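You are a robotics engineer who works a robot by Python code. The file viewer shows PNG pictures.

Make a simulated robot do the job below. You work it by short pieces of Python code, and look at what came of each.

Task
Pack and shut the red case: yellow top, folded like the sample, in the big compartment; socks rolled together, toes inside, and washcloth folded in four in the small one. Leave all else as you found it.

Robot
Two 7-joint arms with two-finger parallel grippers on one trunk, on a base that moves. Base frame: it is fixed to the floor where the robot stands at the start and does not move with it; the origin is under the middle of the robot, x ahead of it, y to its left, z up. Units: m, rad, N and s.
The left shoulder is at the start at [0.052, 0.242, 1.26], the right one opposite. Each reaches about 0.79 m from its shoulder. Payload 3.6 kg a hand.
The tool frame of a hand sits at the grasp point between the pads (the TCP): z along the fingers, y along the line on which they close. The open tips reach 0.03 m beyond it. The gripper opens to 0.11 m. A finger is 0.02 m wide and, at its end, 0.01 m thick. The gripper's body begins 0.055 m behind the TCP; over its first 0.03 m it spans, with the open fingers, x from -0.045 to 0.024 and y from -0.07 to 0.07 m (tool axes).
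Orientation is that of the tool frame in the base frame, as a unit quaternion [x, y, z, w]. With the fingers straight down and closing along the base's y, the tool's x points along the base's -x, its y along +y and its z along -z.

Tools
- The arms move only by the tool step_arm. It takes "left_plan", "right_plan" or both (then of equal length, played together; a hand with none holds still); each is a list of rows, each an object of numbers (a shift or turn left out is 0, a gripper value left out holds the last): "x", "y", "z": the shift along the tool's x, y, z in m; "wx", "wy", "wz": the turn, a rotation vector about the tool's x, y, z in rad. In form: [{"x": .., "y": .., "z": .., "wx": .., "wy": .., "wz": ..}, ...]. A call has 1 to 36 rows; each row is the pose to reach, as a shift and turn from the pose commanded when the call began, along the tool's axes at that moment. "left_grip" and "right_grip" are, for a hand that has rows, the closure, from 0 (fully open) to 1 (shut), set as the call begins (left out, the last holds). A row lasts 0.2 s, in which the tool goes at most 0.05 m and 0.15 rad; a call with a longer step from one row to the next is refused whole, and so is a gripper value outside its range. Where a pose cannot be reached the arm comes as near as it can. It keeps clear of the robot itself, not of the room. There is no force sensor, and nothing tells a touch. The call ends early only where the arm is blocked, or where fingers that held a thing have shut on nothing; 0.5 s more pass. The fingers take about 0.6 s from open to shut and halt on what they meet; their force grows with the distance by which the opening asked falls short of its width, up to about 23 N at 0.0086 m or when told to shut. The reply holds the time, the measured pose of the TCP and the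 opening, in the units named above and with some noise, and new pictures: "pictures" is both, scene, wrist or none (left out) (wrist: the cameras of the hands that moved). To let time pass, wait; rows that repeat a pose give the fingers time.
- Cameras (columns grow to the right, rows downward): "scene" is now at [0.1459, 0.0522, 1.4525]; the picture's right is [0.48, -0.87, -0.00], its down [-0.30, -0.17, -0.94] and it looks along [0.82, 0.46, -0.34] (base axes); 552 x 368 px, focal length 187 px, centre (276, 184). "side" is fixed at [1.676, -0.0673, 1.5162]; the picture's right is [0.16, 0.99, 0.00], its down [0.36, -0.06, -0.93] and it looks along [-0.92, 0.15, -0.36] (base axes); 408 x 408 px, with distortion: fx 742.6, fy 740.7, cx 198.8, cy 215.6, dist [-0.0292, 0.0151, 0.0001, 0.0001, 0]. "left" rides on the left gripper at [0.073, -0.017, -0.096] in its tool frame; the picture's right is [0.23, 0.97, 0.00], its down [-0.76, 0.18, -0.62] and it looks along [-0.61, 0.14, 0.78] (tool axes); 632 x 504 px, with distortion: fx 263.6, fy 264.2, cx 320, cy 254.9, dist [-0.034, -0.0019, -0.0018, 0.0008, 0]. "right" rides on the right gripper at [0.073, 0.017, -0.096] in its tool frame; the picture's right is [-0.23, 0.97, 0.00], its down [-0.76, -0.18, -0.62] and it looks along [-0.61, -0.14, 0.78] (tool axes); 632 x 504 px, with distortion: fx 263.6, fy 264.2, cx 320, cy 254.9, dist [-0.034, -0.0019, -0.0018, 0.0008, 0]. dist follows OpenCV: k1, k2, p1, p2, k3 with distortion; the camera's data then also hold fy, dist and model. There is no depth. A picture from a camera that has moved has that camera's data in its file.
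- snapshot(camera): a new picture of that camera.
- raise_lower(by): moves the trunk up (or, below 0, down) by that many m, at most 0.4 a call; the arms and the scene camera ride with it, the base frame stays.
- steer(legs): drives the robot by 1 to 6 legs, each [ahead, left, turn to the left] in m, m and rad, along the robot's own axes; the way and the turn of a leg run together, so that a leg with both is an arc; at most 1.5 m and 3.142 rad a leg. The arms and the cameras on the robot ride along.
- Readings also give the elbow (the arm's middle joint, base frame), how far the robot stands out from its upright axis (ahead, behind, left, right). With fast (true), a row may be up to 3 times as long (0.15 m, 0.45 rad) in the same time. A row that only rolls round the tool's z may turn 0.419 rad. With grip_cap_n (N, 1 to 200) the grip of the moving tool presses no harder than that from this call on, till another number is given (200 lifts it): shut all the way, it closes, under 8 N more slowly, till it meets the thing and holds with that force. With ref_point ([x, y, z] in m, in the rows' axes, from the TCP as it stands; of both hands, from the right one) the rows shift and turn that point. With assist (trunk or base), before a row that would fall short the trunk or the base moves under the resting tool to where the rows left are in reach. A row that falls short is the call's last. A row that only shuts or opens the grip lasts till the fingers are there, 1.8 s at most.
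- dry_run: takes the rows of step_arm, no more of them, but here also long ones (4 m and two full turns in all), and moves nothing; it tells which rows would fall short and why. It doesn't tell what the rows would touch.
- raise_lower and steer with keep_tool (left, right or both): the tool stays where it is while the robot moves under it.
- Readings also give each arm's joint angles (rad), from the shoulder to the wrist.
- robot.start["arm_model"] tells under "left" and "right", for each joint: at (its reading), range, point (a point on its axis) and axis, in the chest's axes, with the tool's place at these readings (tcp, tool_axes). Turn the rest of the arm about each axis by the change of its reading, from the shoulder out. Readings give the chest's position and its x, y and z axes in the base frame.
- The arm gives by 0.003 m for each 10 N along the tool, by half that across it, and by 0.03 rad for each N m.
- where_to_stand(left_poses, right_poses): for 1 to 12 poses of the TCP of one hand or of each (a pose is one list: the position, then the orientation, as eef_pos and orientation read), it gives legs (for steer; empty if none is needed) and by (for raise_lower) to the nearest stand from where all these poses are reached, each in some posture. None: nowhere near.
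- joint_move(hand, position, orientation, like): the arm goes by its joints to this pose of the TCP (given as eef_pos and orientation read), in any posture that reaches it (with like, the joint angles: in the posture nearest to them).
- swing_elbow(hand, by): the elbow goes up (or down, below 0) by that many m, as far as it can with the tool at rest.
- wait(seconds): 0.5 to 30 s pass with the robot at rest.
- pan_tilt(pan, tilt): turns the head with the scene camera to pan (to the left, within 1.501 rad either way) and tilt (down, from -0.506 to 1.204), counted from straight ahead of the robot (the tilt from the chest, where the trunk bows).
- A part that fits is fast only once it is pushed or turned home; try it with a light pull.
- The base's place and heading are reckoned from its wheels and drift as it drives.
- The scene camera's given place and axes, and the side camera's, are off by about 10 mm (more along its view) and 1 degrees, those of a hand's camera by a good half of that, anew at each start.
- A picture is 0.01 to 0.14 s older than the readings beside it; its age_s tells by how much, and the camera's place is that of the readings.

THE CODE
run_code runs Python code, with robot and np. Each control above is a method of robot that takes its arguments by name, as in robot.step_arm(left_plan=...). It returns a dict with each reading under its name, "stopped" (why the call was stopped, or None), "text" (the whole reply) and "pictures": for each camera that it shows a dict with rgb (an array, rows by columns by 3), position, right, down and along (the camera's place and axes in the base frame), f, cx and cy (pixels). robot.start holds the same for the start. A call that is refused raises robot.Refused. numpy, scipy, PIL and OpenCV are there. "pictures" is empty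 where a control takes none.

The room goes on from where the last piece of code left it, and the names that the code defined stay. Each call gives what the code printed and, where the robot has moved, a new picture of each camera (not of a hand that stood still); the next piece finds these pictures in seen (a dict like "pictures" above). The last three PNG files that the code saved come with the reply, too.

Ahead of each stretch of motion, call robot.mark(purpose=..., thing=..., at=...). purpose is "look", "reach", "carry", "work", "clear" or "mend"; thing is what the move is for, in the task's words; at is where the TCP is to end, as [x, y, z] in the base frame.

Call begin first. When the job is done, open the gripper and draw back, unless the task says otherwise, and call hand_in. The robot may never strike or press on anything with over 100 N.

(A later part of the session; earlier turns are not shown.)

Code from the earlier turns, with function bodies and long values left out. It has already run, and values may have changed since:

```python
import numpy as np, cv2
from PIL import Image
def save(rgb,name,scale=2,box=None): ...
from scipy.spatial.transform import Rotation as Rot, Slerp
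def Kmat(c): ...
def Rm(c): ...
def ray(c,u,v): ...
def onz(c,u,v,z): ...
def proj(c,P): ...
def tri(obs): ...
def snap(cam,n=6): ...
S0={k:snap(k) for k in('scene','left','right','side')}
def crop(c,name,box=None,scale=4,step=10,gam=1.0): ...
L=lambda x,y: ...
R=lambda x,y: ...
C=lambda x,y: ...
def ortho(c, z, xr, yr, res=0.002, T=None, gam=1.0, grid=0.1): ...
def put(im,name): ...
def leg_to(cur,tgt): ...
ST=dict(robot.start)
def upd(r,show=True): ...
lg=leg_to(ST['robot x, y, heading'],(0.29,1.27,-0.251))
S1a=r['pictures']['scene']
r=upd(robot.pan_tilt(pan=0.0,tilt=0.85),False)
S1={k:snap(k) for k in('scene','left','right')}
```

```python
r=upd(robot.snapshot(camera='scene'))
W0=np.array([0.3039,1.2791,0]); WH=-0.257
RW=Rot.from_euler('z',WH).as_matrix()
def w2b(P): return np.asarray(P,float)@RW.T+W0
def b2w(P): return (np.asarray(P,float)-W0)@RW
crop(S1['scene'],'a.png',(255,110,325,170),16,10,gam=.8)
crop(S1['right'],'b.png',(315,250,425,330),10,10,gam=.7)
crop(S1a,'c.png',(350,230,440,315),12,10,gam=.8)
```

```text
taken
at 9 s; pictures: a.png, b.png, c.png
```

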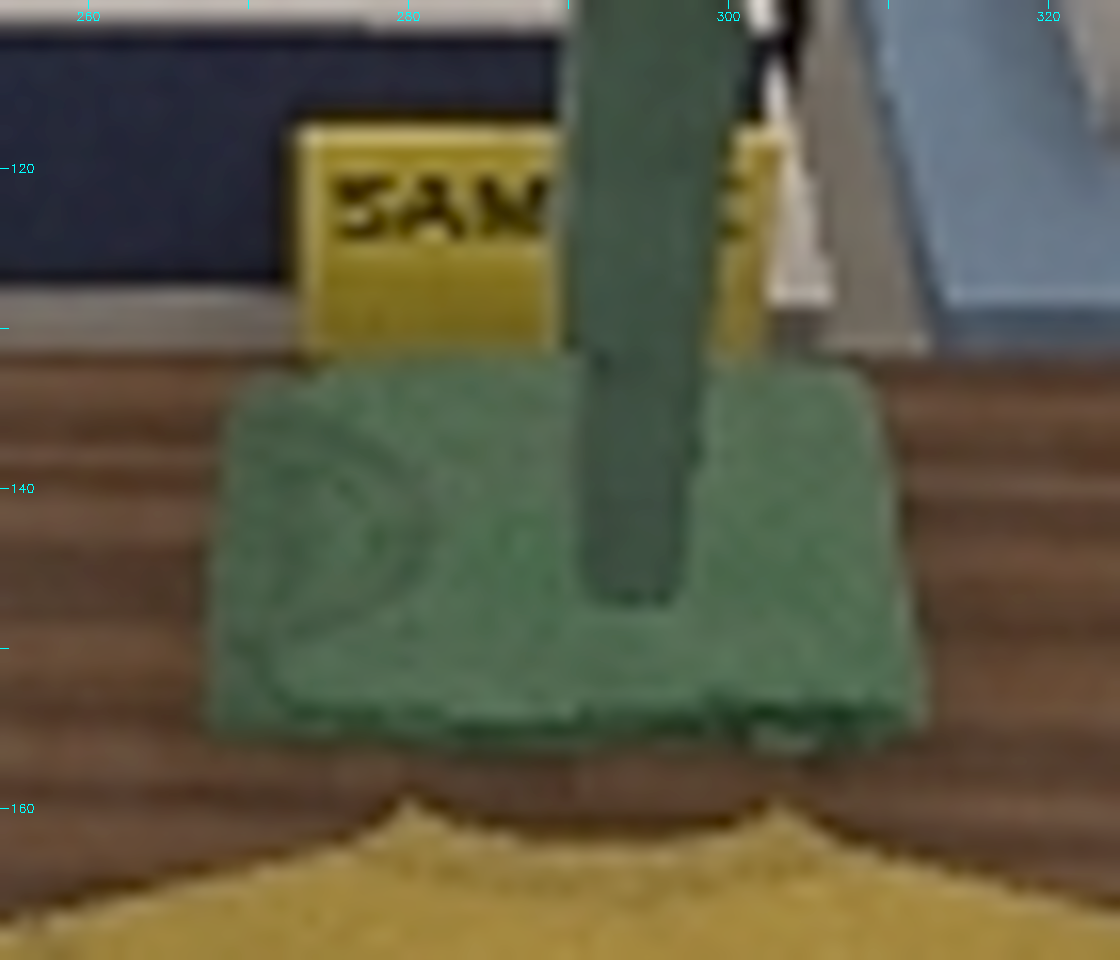

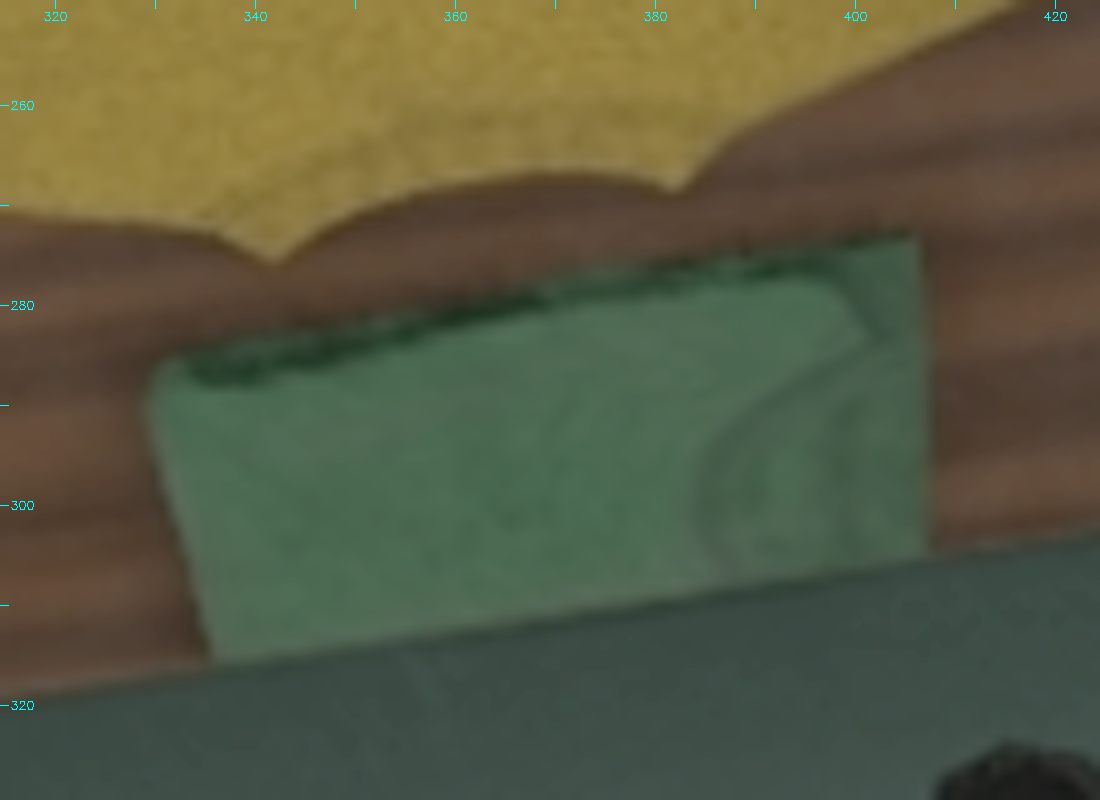

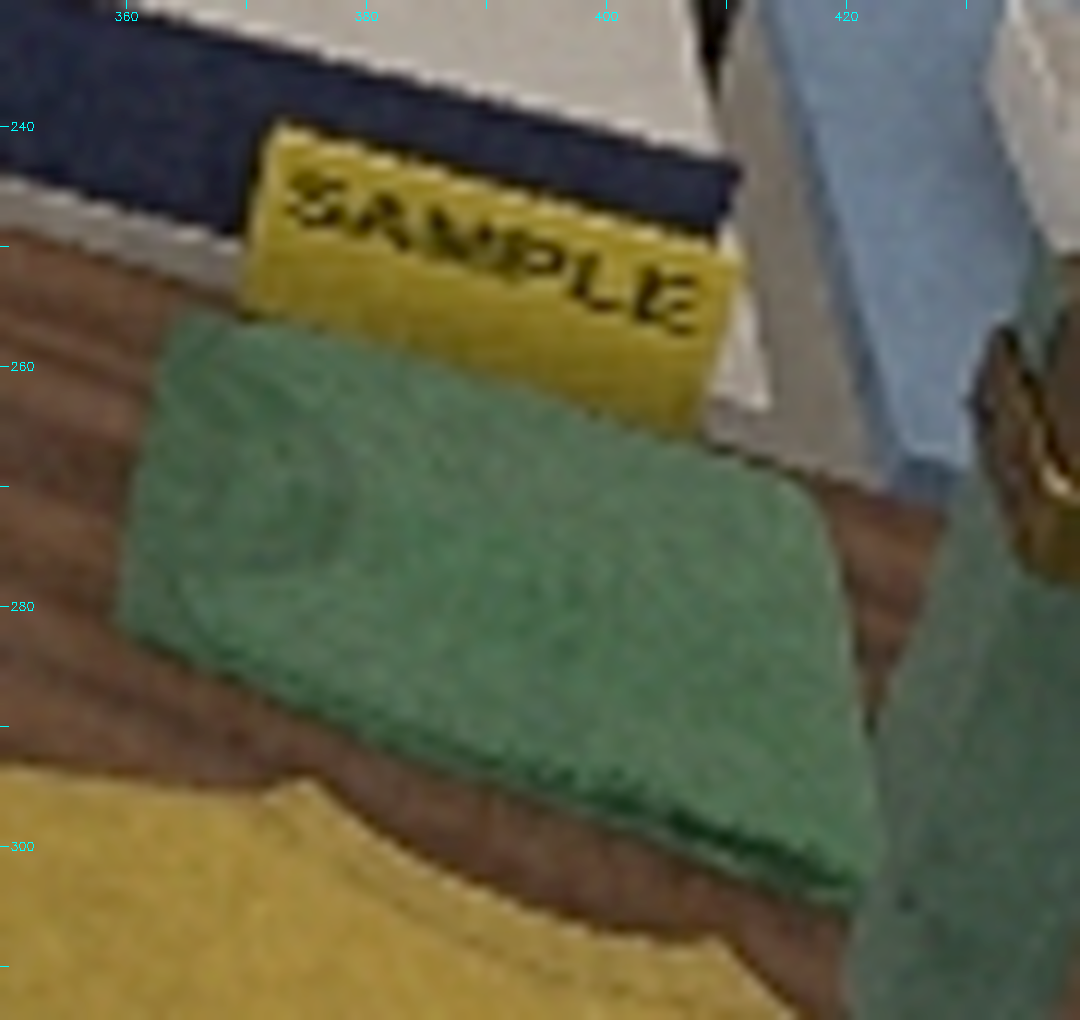

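```python
def ymask(rgb):
    h=cv2.cvtColor(np.ascontiguousarray(rgb),cv2.COLOR_RGB2HSV).astype(int)
    return ((h[...,0]>=19)&(h[...,0]<=32)&(h[...,1]>140)&(h[...,2]>60)).astype(np.uint8)
crop(S1['right'],'a.png',(100,0,632,340),2.6,10,gam=.75)
crop(S1['left'],'b.png',(0,0,560,340),2.5,10,gam=.75)
crop(S1['scene'],'c.png',(140,125,450,280),4.6,10,gam=.8)
```

```text
at 9 s; pictures: a.png, b.png, c.png
```

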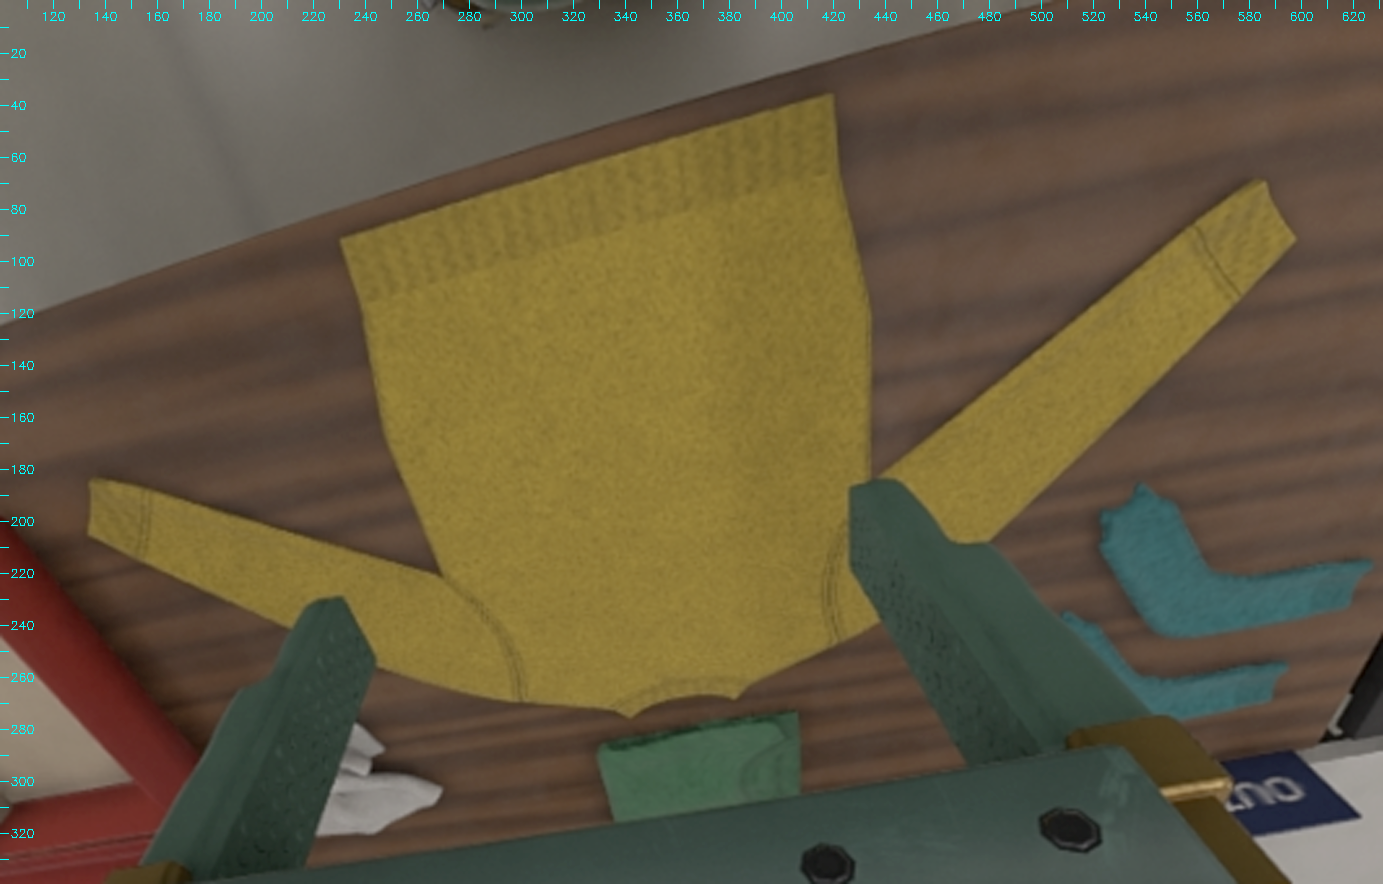

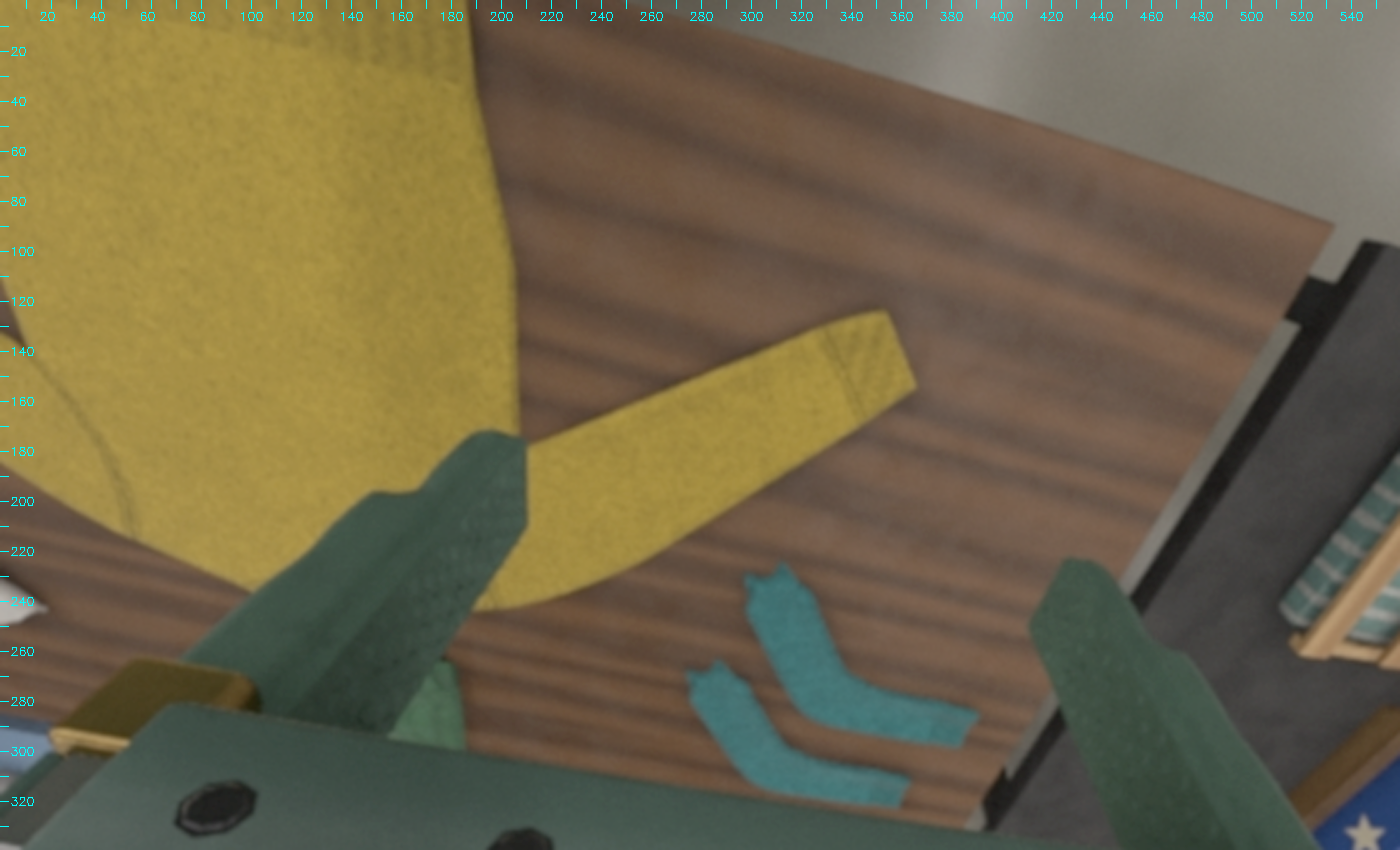

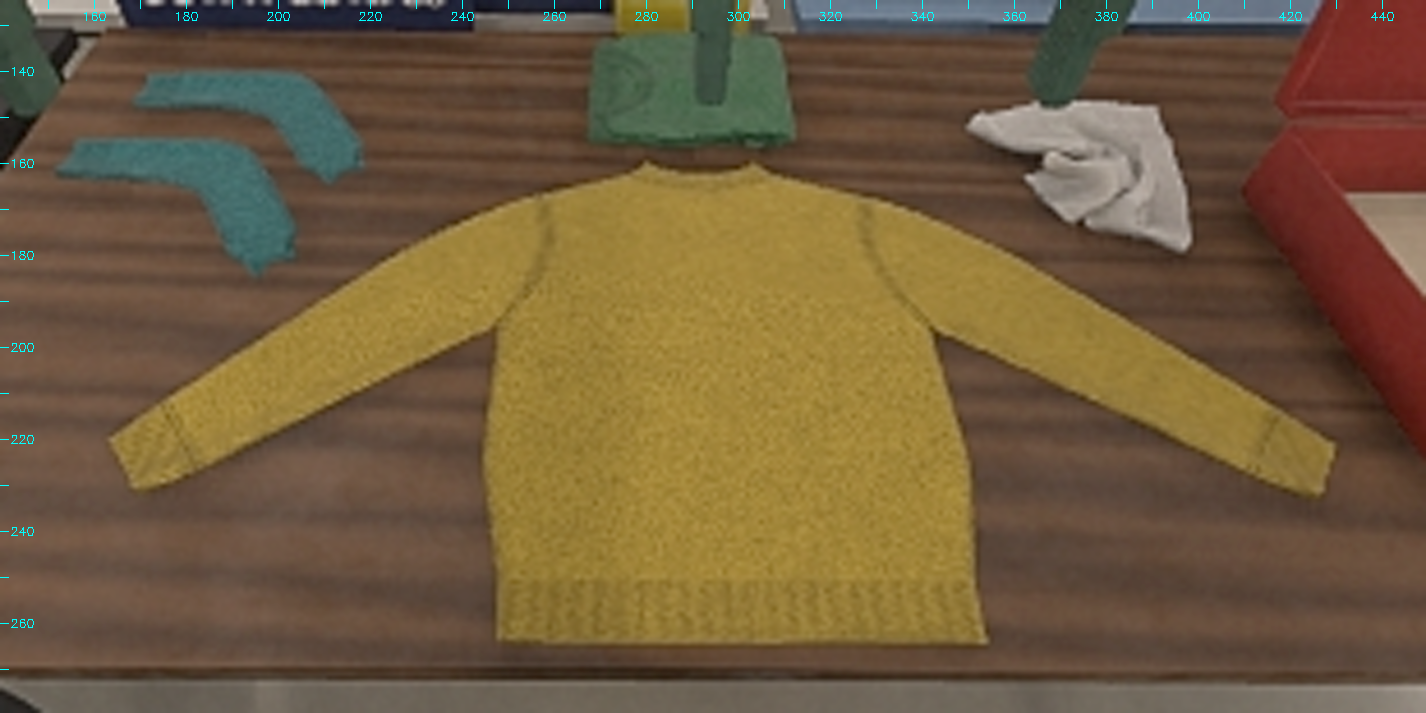

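```python
R1=lambda x,y:(S1['right'],100+x/2.6-.5,y/2.6-.5)
L1=lambda x,y:(S1['left'],x/2.5-.5,y/2.5-.5)
C1=lambda x,y:(S1['scene'],140+x/4.6-.5,125+y/4.6-.5)
F1={'hemR':[R1(340,239),C1(989,644)],
'hemL':[R1(834,94),C1(497,640)],
'cuffR_in':[R1(90,478),C1(1324,496)],
'cuffR_out':[R1(88,534),C1(1337,446)],
'cuffL_in':[R1(1266,179),C1(134,492),L1(887,310)],
'cuffL_out':[R1(1297,238),C1(107,437),L1(918,387)],
'pitR':[R1(443,576),C1(935,328),L1(24,344)],
'colR':[R1(631,718),C1(754,161)],
'colL':[R1(738,700),C1(646,161)],
'sock1cuff':[R1(1373,561),C1(54,177),L1(980,714)],
'sock1toe':[R1(1142,482),C1(256,276),L1(784,562)],
'sock2cuff':[R1(1289,663),C1(131,105),L1(911,778)],
'shR':[R1(523,701),C1(868,198),L1(135,540)],
'tabNL':[L1(1334,223),(S1['scene'],163/2.6-.5,699/2.6-.5)],
'washtip':[R1(443,791),C1(964,125),L1(49,608)],
}
for n,o in F1.items():
    P,e=tri(o); print(n,b2w(P),e)
for k in S1: print(k,b2w(S1[k]['position']))
```

```text
hemR [ 0.3489 -0.265   0.7534] [array([-0.1,  0. ]), array([-0., -0.])]
hemL [0.3464 0.0879 0.7629] [array([2.8, 0.9]), array([1.3, 0.8])]
cuffR_in [ 0.4666 -0.5707  0.7503] [array([-1.4,  0.4]), array([-1. ,  0.1])]
cuffR_out [ 0.5185 -0.6166  0.7409] [array([-0.9,  0.3]), array([-0.6,  0.1])]
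cuffL_in [0.44   0.3552 0.8096] [array([ 6.2, -1.5]), array([3.7, 0.4]), array([2. , 0.7])]
cuffL_out [0.4841 0.3927 0.8085] [array([7.1, 0.3]), array([3.8, 1.2]), array([1.6, 0.3])]
pitR [ 0.6034 -0.2709  0.8018] [array([-1.3, -2. ]), array([-0.5, -0.3]), array([0., 2.])]
colR [ 0.8017 -0.1328  0.8185] [array([0.8, 0.4]), array([0.4, 0.3])]
colL [ 0.8136 -0.0234  0.8069] [array([1.1, 0.7]), array([0.5, 0.5])]
sock1cuff [0.784  0.5687 0.8079] [array([4.3, 2.2]), array([2.4, 1.2]), array([ 1.3, -0.7])]
sock1toe [0.6539 0.3289 0.8056] [array([4.5, 1.2]), array([2.3, 1.1]), array([ 1., -0.])]
sock2cuff [0.8907 0.5285 0.815 ] [array([4.1, 2.2]), array([2.2, 1.2]), array([ 1.1, -0.4])]
shR [ 0.7643 -0.241   0.8044] [array([-0.7, -0.2]), array([-0.4, -0. ]), array([-0.1,  0.2])]
tabNL [0.3155 0.6049 0.8376] [array([ 6.3, -2.3]), array([ 4.2, -1.4])]
washtip [ 0.8752 -0.3665  0.804 ] [array([-0.4, -0.6]), array([-0.3,  0.5]), array([-0.8,  1.6])]
scene [ 0.1393 -0.0016  1.4024]
left [0.3537 0.2705 1.2977]
right [ 0.327  -0.0829  1.3285]
at 9 s; pictures: none, as the robot has not moved
```

```python
r=robot.snapshot(camera='scene'); print({k:v for k,v in r.items() if k!='pictures'})
print(ST)
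crop(S1['scene'],'a.png',(280,70,410,160),9,10,gam=.7)
crop(S1['scene'],'b.png',(20,70,170,160),9,10,gam=.7)
crop(S1['right'],'c.png',(150,160,530,350),3.6,10,gam=.55)
```

```text
, 0.0, -0.0893], [0.0, 1.0, -0.0001], [0.0893, 0.0001, 0.996]]\nhead pan, tilt: [0.506, 0.349]', 't': 9.1, 'left_eef_pos': [0.7886, 1.4496, 1.2021], 'left_orientation': [0.126, 0.992, 0.002, -0.002], 'left_opening': 0.11, 'left_joint angles': [1.977, 1.016, -1.541, 1.888, 2.648, -2.267, 1.728], 'left_elbow': [0.6519, 1.694, 1.32], 'right_eef_pos': [0.6648, 1.0802, 1.2321], 'right_orientation': [0.128, 0.992, 0.0, -0.003], 'right_opening': 0.11, 'right_joint angles': [2.108, 0.515, -1.585, 1.838, -1.824, 2.053, -2.494], 'right_elbow': [0.5081, 0.8411, 1.3832], 'trunk travel left (down, up)': [-0.375, 0.388], 'robot x, y, heading': [0.3039, 1.2791, -0.261], 'stands out': [0.48, 0.29, 0.56, 0.42], 'chest position': [0.3342, 1.2694, 1.2612], 'chest axes': [[0.963, -0.2543, -0.0893], [0.2553, 0.9669, -0.0001], [0.0863, -0.0227, 0.996]], 'head pan, tilt': [0.0, 0.85], 'pictures': {'scene': {'position': array([0.1459, 0.0522, 1.4525]), 'right': array([ 0.4845, -0.8748, -0.0001]), 'down': array([-0.2993, -0.1656, -0.9397]), 'along': array([ 0.822 ,  0.4553, -0.342 ]), 'f': 186.8, 'cx': 276.0, 'cy': 184.0, 'age_s': 0.017, 'rgb': array([[[ 92,  80,  73],
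        [ 92,  85,  79],
        [ 90,  82,  79],
        ...,
        [ 74,  72,  72],
        [ 71,  67,  69],
        [ 74,  71,  72]],

       [[ 89,  83,  77],
        [ 93,  88,  81],
        [ 95,  87,  83],
        ...,
        [ 75,  74,  70],
        [ 68,  64,  65],
        [ 73,  68,  71]],

       [[ 86,  80,  76],
        [ 93,  86,  80],
        [ 93,  86,  79],
        ...,
        [ 73,  70,  67],
        [ 72,  65,  67],
        [ 76,  70,  72]],

       ...,

       [[ 52,  58,  45],
        [ 61,  63,  50],
        [ 63,  64,  52],
        ...,
        [105,  94,  80],
        [101,  89,  79],
        [100,  90,  79]],

       [[ 57,  61,  49],
        [ 63,  63,  51],
        [ 68,  67,  56],
        ...,
        [109, 100,  86],
        [106,  94,  83],
        [103,  92,  82]],

       [[ 55,  58,  48],
        [ 59,  59,  47],
        [ 64,  63,  54],
        ...,
        [105,  99,  83],
        [106,  97,  83],
        [100,  90,  77]]], shape=(368, 552, 3), dtype=uint8)}, 'right': {'position': array([ 0.3276, -0.0809,  1.3285]), 'right': array([ 0.2243,  0.9745, -0.0044]), 'down': array([ 0.7651, -0.1733,  0.6201]), 'along': array([ 0.6035, -0.1424, -0.7845]), 'f': 263.6, 'cx': 320.0, 'cy': 254.9, 'fy': 264.2, 'dist': array([-0.034 , -0.0019, -0.0018,  0.0008,  0.    ]), 'model': 'radial', 'age_s': 0.042, 'rgb': array([[[101,  97,  87],
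        [101,  98,  88],
        [102,  98,  89],
        ...,
        [ 88,  84,  76],
        [ 87,  83,  75],
        [ 87,  83,  75]],

       [[103,  99,  89],
        [104,  99,  90],
        [104,  99,  90],
        ...,
        [ 88,  84,  76],
        [ 89,  84,  76],
        [ 87,  82,  74]],

       [[102,  98,  89],
        [102,  97,  88],
        [103,  98,  89],
        ...,
        [ 89,  85,  76],
        [ 89,  85,  77],
        [ 89,  84,  76]],

       ...,

       [[ 26,  27,  25],
        [ 25,  26,  25],
        [ 26,  26,  27],
        ...,
        [ 62,  74,  65],
        [ 61,  73,  65],
        [ 61,  73,  65]],

       [[ 28,  28,  28],
        [ 26,  26,  26],
        [ 28,  26,  28],
        ...,
        [ 62,  75,  66],
        [ 63,  75,  66],
        [ 63,  74,  66]],

       [[ 26,  26,  25],
        [ 27,  27,  27],
        [ 26,  25,  26],
        ...,
        [ 63,  75,  66],
        [ 63,  75,  67],
        [ 64,  76,  67]]], shape=(504, 632, 3), dtype=uint8)}, 'left': {'position': array([0.3541, 0.2727, 1.2978]), 'right': array([-0.232 ,  0.9728,  0.0016]), 'down': array([0.7622, 0.1807, 0.6216]), 'along': array([ 0.6043,  0.1454, -0.7834]), 'f': 263.6, 'cx': 320.0, 'cy': 254.9, 'fy': 264.2, 'dist': array([-0.034 , -0.0019, -0.0018,  0.0008,  0.    ]), 'model': 'radial', 'age_s': 0.045, 'rgb': array([[[115, 108,  99],
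        [111, 106,  96],
        [108, 105,  93],
        ...,
        [ 97,  92,  82],
        [ 96,  92,  80],
        [ 97,  94,  82]],

       [[116, 112, 101],
        [114, 108,  98],
        [112, 107,  97],
        ...,
        [ 98,  92,  82],
        [ 98,  95,  82],
        [ 97,  96,  81]],

       [[112, 108,  96],
        [112, 107,  96],
        [110, 105,  95],
        ...,
        [ 99,  94,  83],
        [100,  96,  83],
        [ 99,  94,  81]],

       ...,

       [[ 79,  96,  81],
        [ 79,  95,  82],
        [ 81,  97,  86],
        ...,
        [ 79,  95,  83],
        [ 82,  97,  85],
        [ 81,  94,  83]],

       [[ 80,  96,  81],
        [ 81,  95,  83],
        [ 82,  97,  85],
        ...,
        [ 78,  95,  82],
        [ 81,  97,  82],
        [ 81,  98,  82]],

       [[ 84, 100,  85],
        [ 82,  96,  84],
        [ 83,  98,  87],
        ...,
        [ 79,  94,  82],
        [ 81,  96,  82],
        [ 82,  98,  83]]], shape=(504, 632, 3), dtype=uint8)}, 'side': {'position': array([ 1.676 , -0.0673,  1.5162]), 'right': array([0.1609, 0.987 , 0.    ]), 'down': array([ 0.3571, -0.0582, -0.9322]), 'along': array([-0.9201,  0.15  , -0.3618]), 'f': 742.6, 'cx': 198.8, 'cy': 215.6, 'fy': 740.7, 'dist': array([-0.0292,  0.0151,  0.0001,  0.0001,  0.    ]), 'model': 'radial', 'age_s': 0.024, 'rgb': array([[[  0,   0,   0],
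        [  0,   0,   0],
        [  0,   0,   0],
        ...,
        [  2,   0,   1],
        [  0,   0,   0],
        [  0,   0,   0]],

       [[ 62,  67,  62],
        [ 60,  66,  59],
        [ 59,  64,  59],
        ...,
        [ 23,  21,  21],
        [ 26,  25,  24],
        [ 26,  24,  23]],

       [[ 52,  57,  52],
        [ 52,  60,  53],
        [ 53,  60,  52],
        ...,
        [ 19,  17,  17],
        [ 26,  23,  24],
        [ 25,  22,  23]],

       ...,

       [[151, 135, 116],
        [149, 135, 116],
        [148, 133, 114],
        ...,
        [ 63,  20,  16],
        [ 62,  19,  15],
        [ 59,  16,  12]],

       [[152, 134, 117],
        [148, 132, 115],
        [148, 132, 114],
        ...,
        [ 60,  18,  15],
        [ 59,  16,  12],
        [ 57,  16,   9]],

       [[148, 133, 117],
        [148, 132, 117],
        [148, 132, 116],
        ...,
        [ 58,  18,  12],
        [ 57,  15,   9],
        [ 57,  14,   8]]], shape=(408, 408, 3), dtype=uint8)}}, 'arm_model': {'left': {'at': [1.97781, 1.01631, -1.54147, 1.88897, 2.64749, -2.26736, 1.72857], 'range': [[-1.15192, 2.96706], [-0.40143, 2.56563], [-2.56563, 2.56563], [0.03491, 2.51327], [-2.86234, 2.86234], [-2.86234, 2.86234], [-3.00197, 3.00197]], 'point': [[0.0194, 0.1736, 0.0002], [0.0194, 0.2416, 0.0002], [0.0646, 0.3212, 0.0198], [0.1926, 0.4915, 0.076], [0.2664, 0.4397, 0.1109], [0.3797, 0.2897, 0.1658], [0.3845, 0.2899, 0.111]], 'axis': [[0.0, -1.0, -0.0001], [-0.3963, -0.0001, 0.9181], [-0.4834, -0.8502, -0.2087], [0.419, -0.0153, -0.9078], [-0.5789, 0.7658, -0.2801], [-0.8962, 0.1307, 0.4239], [-0.0874, -0.0032, 0.9962]], 'slides': [False, False, False, False, False, False, False], 'tcp': [0.3963, 0.2903, -0.0235], 'tool_axes': [[-0.9962, -0.0043, -0.0874], [-0.0046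, 1.0, 0.0028], [0.0874, 0.0032, -0.9962]]}, 'right': {'at': [2.10801, 0.51697, -1.58441, 1.8394, -1.82457, 2.05198, -2.49303], 'range': [[-1.15192, 2.96706], [-0.40143, 2.56563], [-2.56563, 2.56563], [0.03491, 2.51327], [-2.86234, 2.86234], [-2.86234, 2.86234], [-3.00197, 3.00197]], 'point': [[0.0194, -0.1738, 0.0002], [0.0194, -0.2418, 0.0002], [0.0893, -0.2881, 0.0419], [0.2649, -0.3707, 0.1461], [0.3093, -0.2886, 0.1711], [0.352, -0.0987, 0.1936], [0.3566, -0.0988, 0.1388]], 'axis': [[0.0, -1.0, -0.0001], [0.5122, 0.0001, -0.8589], [0.7466, -0.4943, 0.4452], [-0.5064, 0.0117, 0.8622], [0.2178, 0.9692, 0.1147], [-0.4803, 0.6883, -0.5436], [0.0848, -0.0011, -0.9964]], 'slides': [False, False, False, False, False, False, False], 'tcp': [0.3681, -0.0989, 0.0043], 'tool_axes': [[-0.9964, -0.0024, -0.0848], [-0.0023, 1.0, -0.0013], [0.0848, -0.0011, -0.9964]]}}, 'taken': ''}
at 9 s; pictures: a.png, b.png, c.png
```

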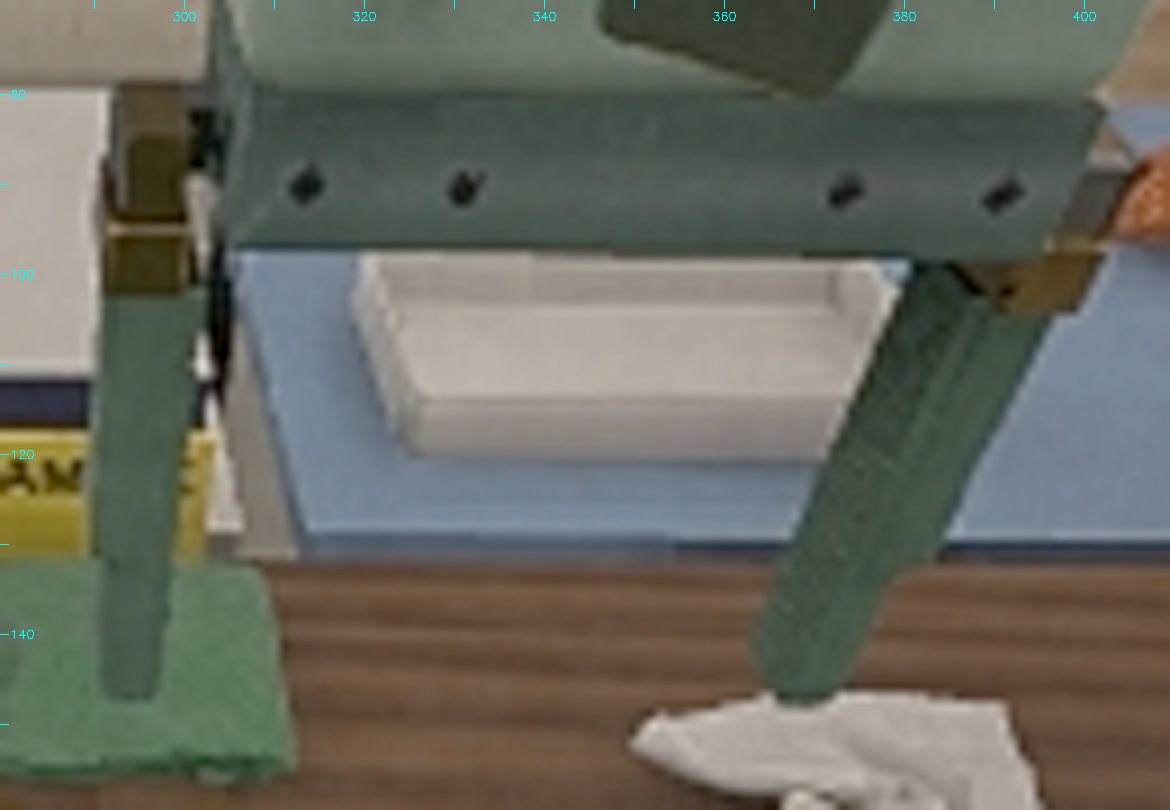

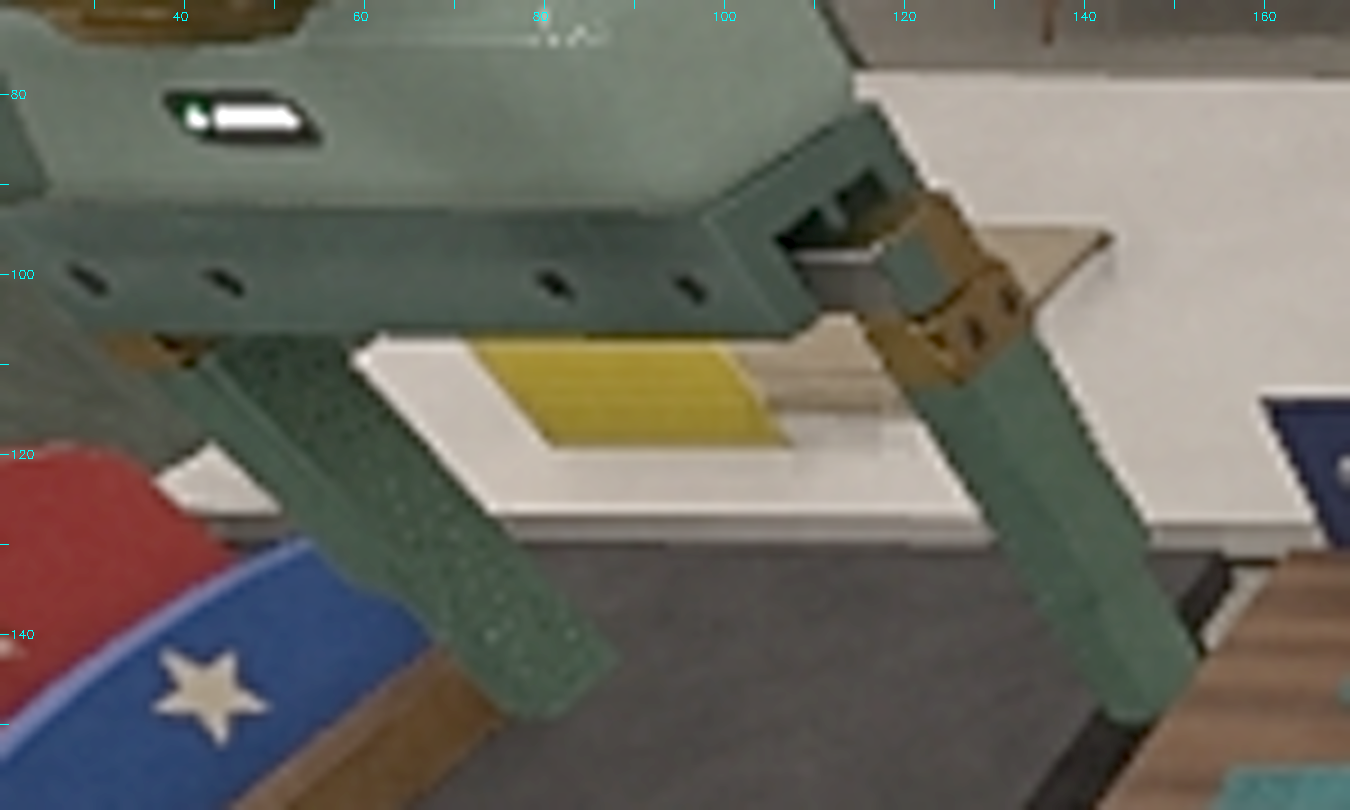

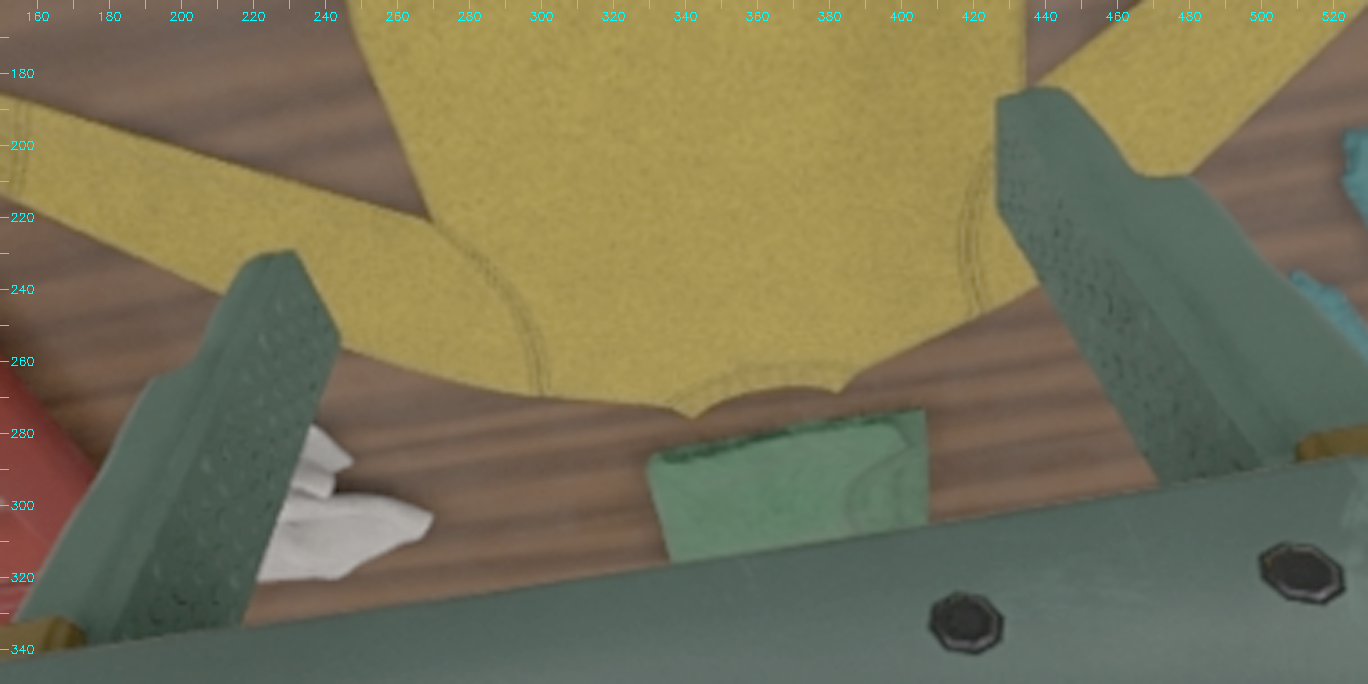

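```python
from scipy.optimize import least_squares
for k in('pictures','text','arm_model'): ST.pop(k,None)
def pose(h,st=None):
    st=st or ST
    return np.array(st[h+'_eef_pos'],float),Rot.from_quat(st[h+'_orientation'])
def fix(c,p):
    d=dict(c); R0=Rm(c); R1_=Rot.from_rotvec(p[:3]).as_matrix()@R0
    d['position']=np.array(c['position'])+R0.T@p[3:6]; d['right'],d['down'],d['along']=R1_
    return d
for S in(S0,S1):
    for k in S: S[k]['name']=k
S1a['name']='scene'
F0={'fl':[L(560,760),R(727,766),C(657,378)],
 'latch R':[L(283,300),R(495,350),C(733,787)],
 'latch L':[L(716,530),C(466,511)],
 'div front':[L(466,411),R(697,377),C(622,647)],
 'div back':[L(308,727),C(840,433)],
 'floor far right':[R(228,760),C(1001,595)],}
F0p={ 'hem R0':[L(1148,613),C(203,398)],'cuff R0':[L(861,579),C(380,467)]}
FP={**F1,**F0p}
known=[] # (cam, P, uv, sigma)
def tp(h,v,st=None):
    p,R_=pose(h,st); return p+R_.apply(v)
ST1=dict(ST)
for v,uv in [((.01,.055,.03),(426.2,187.3)),((-.01,.055,.03),(426.7,218.4)),((.01,-.055,.03),(232,229.2)),((-.01,-.055,.03),(244.5,254))]:
    known.append((S1['right'],tp('right',v),uv,1.5))
for v,uv in [((.01,-.055,.03),(210.3,175.5)),((-.01,-.055,.03),(210.3,208.7)),((.01,.055,.03),(426.3,223.5)),((-.01,.055,.03),(411.5,248.3))]:
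    known.append((S1['left'],tp('left',v),uv,1.5))
for h,v,uv in [('right',(.01,.06,.03),(280+128/9-.5,70+700/9-.5)),('right',(.01,-.06,.03),(280+805/9-.5,70+704/9-.5)),('left',(.01,.06,.03),(20+535/9-.5,70+718/9-.5)),('left',(.01,-.06,.03),(20+1135/9-.5,70+724/9-.5))]:
    known.append((S1['scene'],tp(h,v),uv,2.5))
for c,P,uv,s_ in known: print(c['name'],proj(c,P)-uv)
idx={'scene':0,'left':6,'right':12}
def res(x,ret=False):
    cf=lambda c:fix(c,x[idx[c['name']]:idx[c['name']]+6])
    z=x[18]; o=[]; i=19
    for n,ob in FP.items():
        P=np.array([x[i],x[i+1],z+(0.008 if n=='washtip' else 0 if n=='tabNL' else .002)]); i+=2
        for c,u,v in ob: o+=list((proj(cf(c),P)-[u,v])/(0.4 if c['name']=='scene' else 0.7))
    for n,ob in F0.items():
        P=x[i:i+3]; i+=3
        for c,u,v in ob: o+=list((proj(cf(c),P)-[u,v])/1.0)
    for c,P,uv,s_ in known: o+=list((proj(cf(c),P)-uv)/s_)
    o+=list(x[0:3]/.012)+list(x[3:6]/.008)+list(x[6:9]/.008)+list(x[9:12]/.004)+list(x[12:15]/.008)+list(x[15:18]/.004)
    return np.array(o)
x0=[0]*18+[.8]
for n,ob in FP.items(): x0+=list(onz(*ob[0],.8)[:2])
for n,ob in F0.items(): x0+=list(tri(ob)[0])
sol=least_squares(res,x0,loss='soft_l1'); x=sol.x
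print(x[:18].reshape(3,6),x[18],np.sqrt(np.mean(sol.fun**2)))
cov=np.linalg.inv(sol.jac.T@sol.jac); print('sd z',np.sqrt(cov[18,18]))
CAL={k:x[i:i+6].copy() for k,i in idx.items()}; ZT=x[18]
i=19
for n in FP: print(n,b2w([x[i],x[i+1],ZT])); i+=2
for n in F0: print(n,x[i:i+3],b2w(x[i:i+3])); i+=3
```

```text
right [-4.7711 -6.6633]
right [-5.4648 -3.695 ]
right [-12.1895  -6.2449]
right [-9.7554 -3.4966]
left [8.0728 3.4872]
left [8.2698 4.6493]
left [-4.7631 -1.2685]
left [-5.1935  1.7714]
scene [5.2357 3.5032]
scene [1.0498 2.9669]
scene [12.6302  5.451 ]
scene [9.4287 4.7479]
[[-0.0035 -0.0062  0.0072  0.0076  0.0055  0.0193]
 [-0.0036  0.0156  0.0024  0.0032  0.0007  0.0075]
 [ 0.0031  0.0076 -0.012  -0.0036 -0.0027 -0.0047]] 0.7991464247126646 0.7294193046871945
sd z 0.0032142102765005025
hemR [ 0.3403 -0.2526  0.7991]
hemL [0.3412 0.0708 0.7991]
cuffR_in [ 0.4456 -0.5309  0.7991]
cuffR_out [ 0.4889 -0.5652  0.7991]
cuffL_in [0.4449 0.349  0.7991]
cuffL_out [0.4892 0.3856 0.7991]
pitR [ 0.6022 -0.278   0.7991]
colR [ 0.8161 -0.1447  0.7991]
colL [ 0.8163 -0.0334  0.7991]
sock1cuff [0.7891 0.5585 0.7991]
sock1toe [0.657  0.3198 0.7991]
sock2cuff [0.9036 0.5243 0.7991]
shR [ 0.7658 -0.2506  0.7991]
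tabNL [0.3256 0.6162 0.7991]
washtip [ 0.8705 -0.3718  0.7991]
hem R0 [ 0.3405 -0.2579  0.7991]
cuff R0 [ 0.4427 -0.5302  0.7991]
fl [0.8849 0.4584 0.8048] [ 0.7706 -0.6461  0.8048]
latch R [0.4676 0.165  0.8713] [ 0.4415 -1.0359  0.8713]
latch L [0.5495 0.4736 0.873 ] [ 0.4423 -0.7166  0.873 ]
div front [0.5092 0.2824 0.8675] [ 0.4519 -0.9118  0.8675]
div back [0.8237 0.1972 0.8726] [ 0.7778 -0.9143  0.8726]
floor far right [0.75   0.0224 0.8285] [ 0.7509 -1.102   0.8285]
at 9 s; pictures: none, as the robot has not moved
```

```python
def cal(c): return fix(c,CAL[c['name']]) if c['name'] in CAL else c
_snap=snap
def snap(cam,n=6):
    c=_snap(cam,n); c['name']=cam; return c
def omap(c,z,xr,yr,res=0.001,gam=.8,grid=.05): return ortho(cal(c),z,xr,yr,res,w2b,gam,grid)
put(omap(S1['scene'],ZT+.002,(0.28,1.12),(-0.7,0.68),0.001),'a.png')
put(omap(S1['right'],ZT+.002,(0.28,1.12),(-0.7,0.68),0.001),'b.png')
a=omap(S0['right'],0.872,(0.3,0.9),(-1.25,-0.55),0.001); b=omap(S0['left'],0.872,(0.3,0.9),(-1.25,-0.55),0.001)
put(np.hstack([a,b]),'c.png')
```

```text
at 9 s; pictures: a.png, b.png, c.png
```

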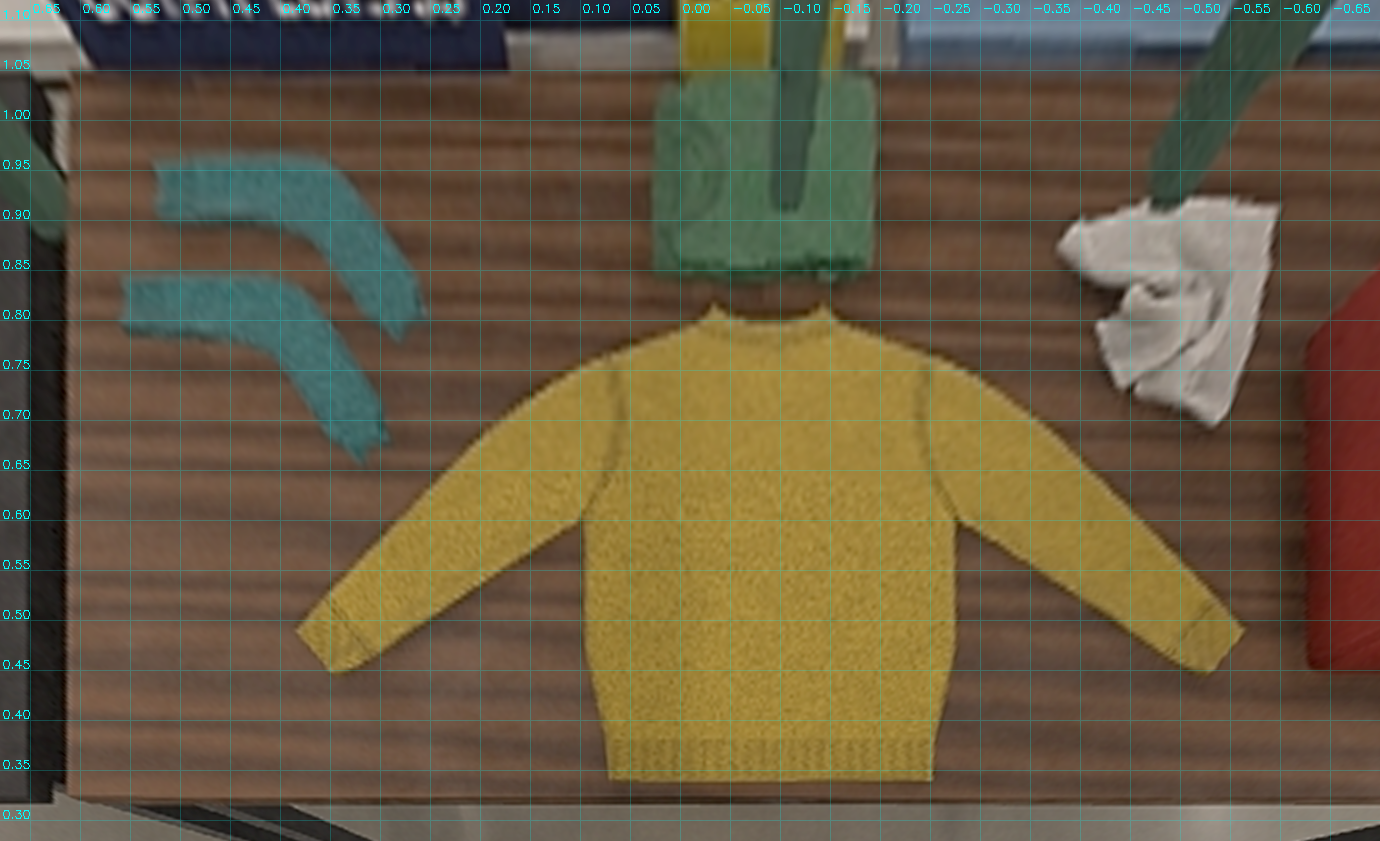

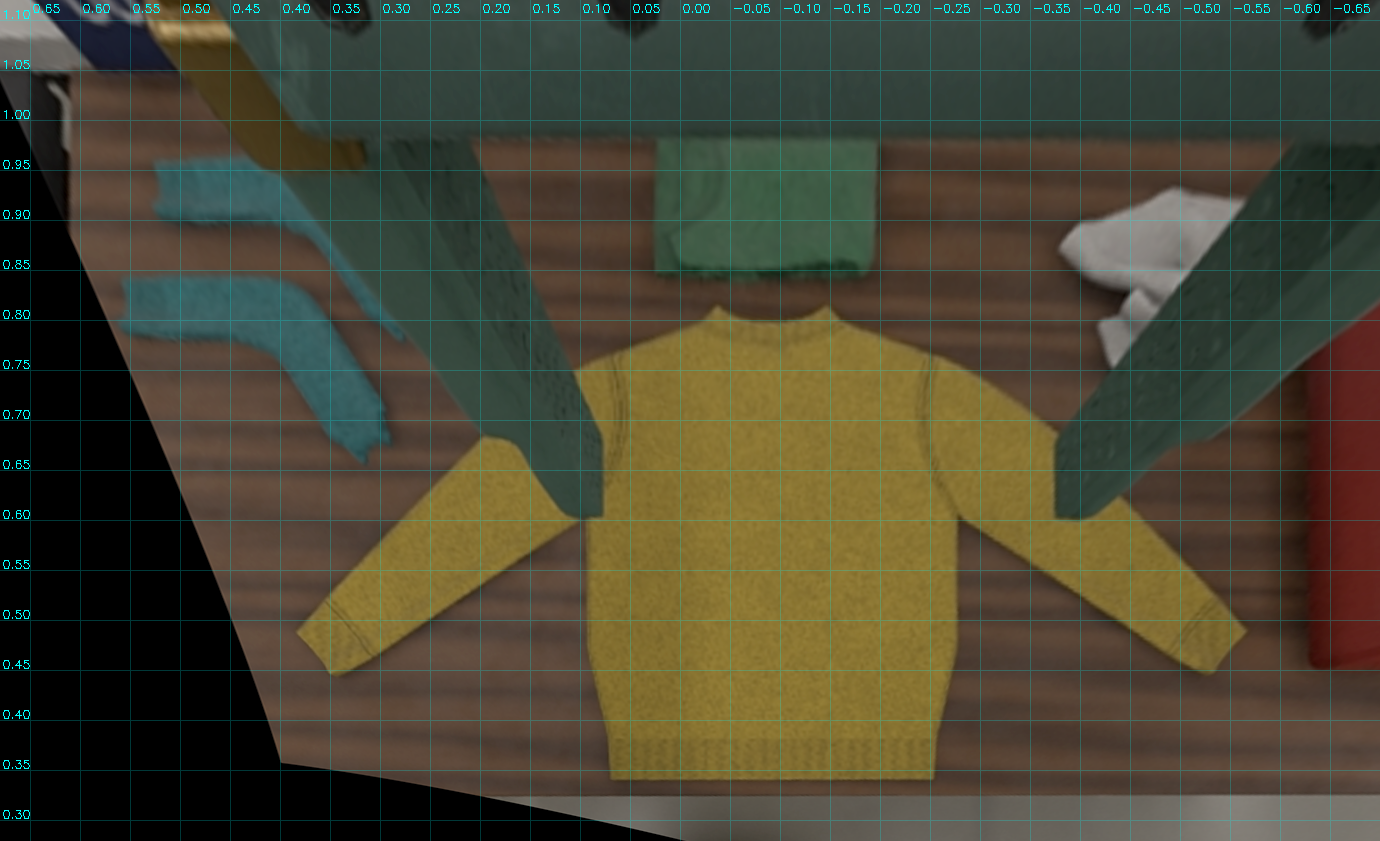

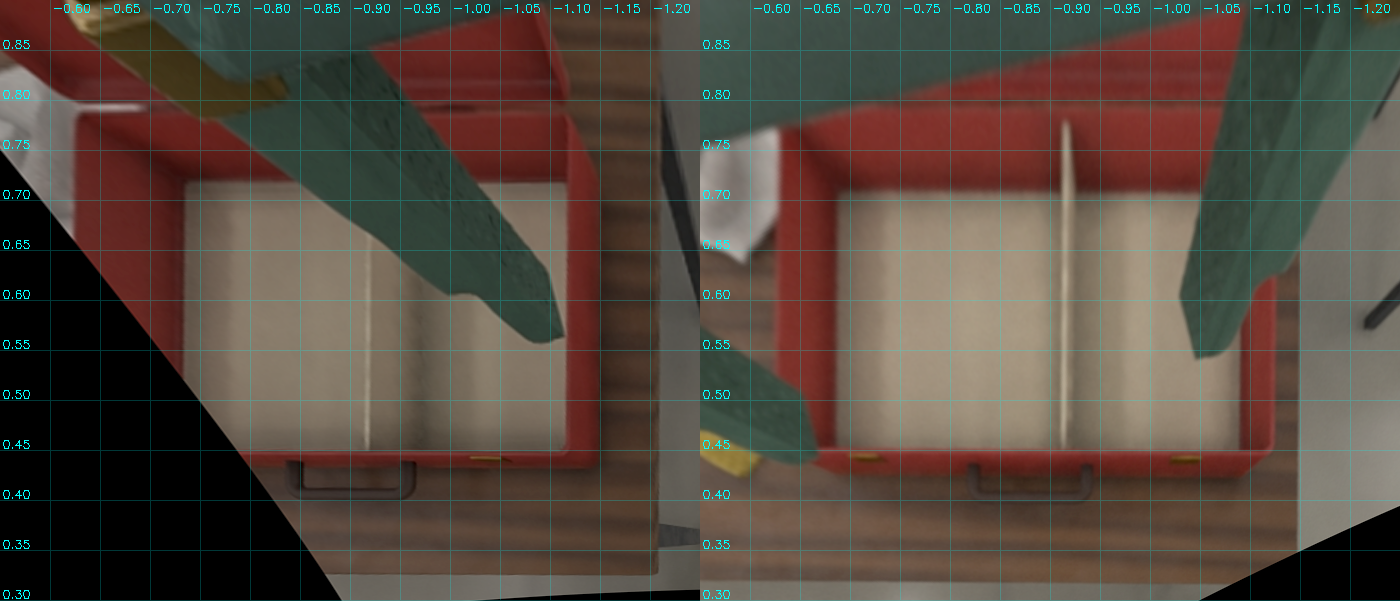

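```python
S1r=snap('right',24); S1s=snap('scene',24)
def enh(im,lo=None,hi=None):
    g=im[...,1].astype(float)
    lo=np.percentile(g,2) if lo is None else lo; hi=np.percentile(g,99) if hi is None else hi
    return np.clip((im.astype(float)-lo)/(hi-lo)*255,0,255).astype(np.uint8)
a=omap(S1r,ZT+.02,(0.72,1.06),(-0.26,0.08),0.0005,gam=1,grid=0); b=omap(S1s,ZT+.02,(0.72,1.06),(-0.26,0.08),0.0005,gam=1,grid=0)
put(np.hstack([enh(a,50,115)[...,1],enh(b,60,140)[...,1]]),'a.png')
```

```text
at 9 s; pictures: a.png
```

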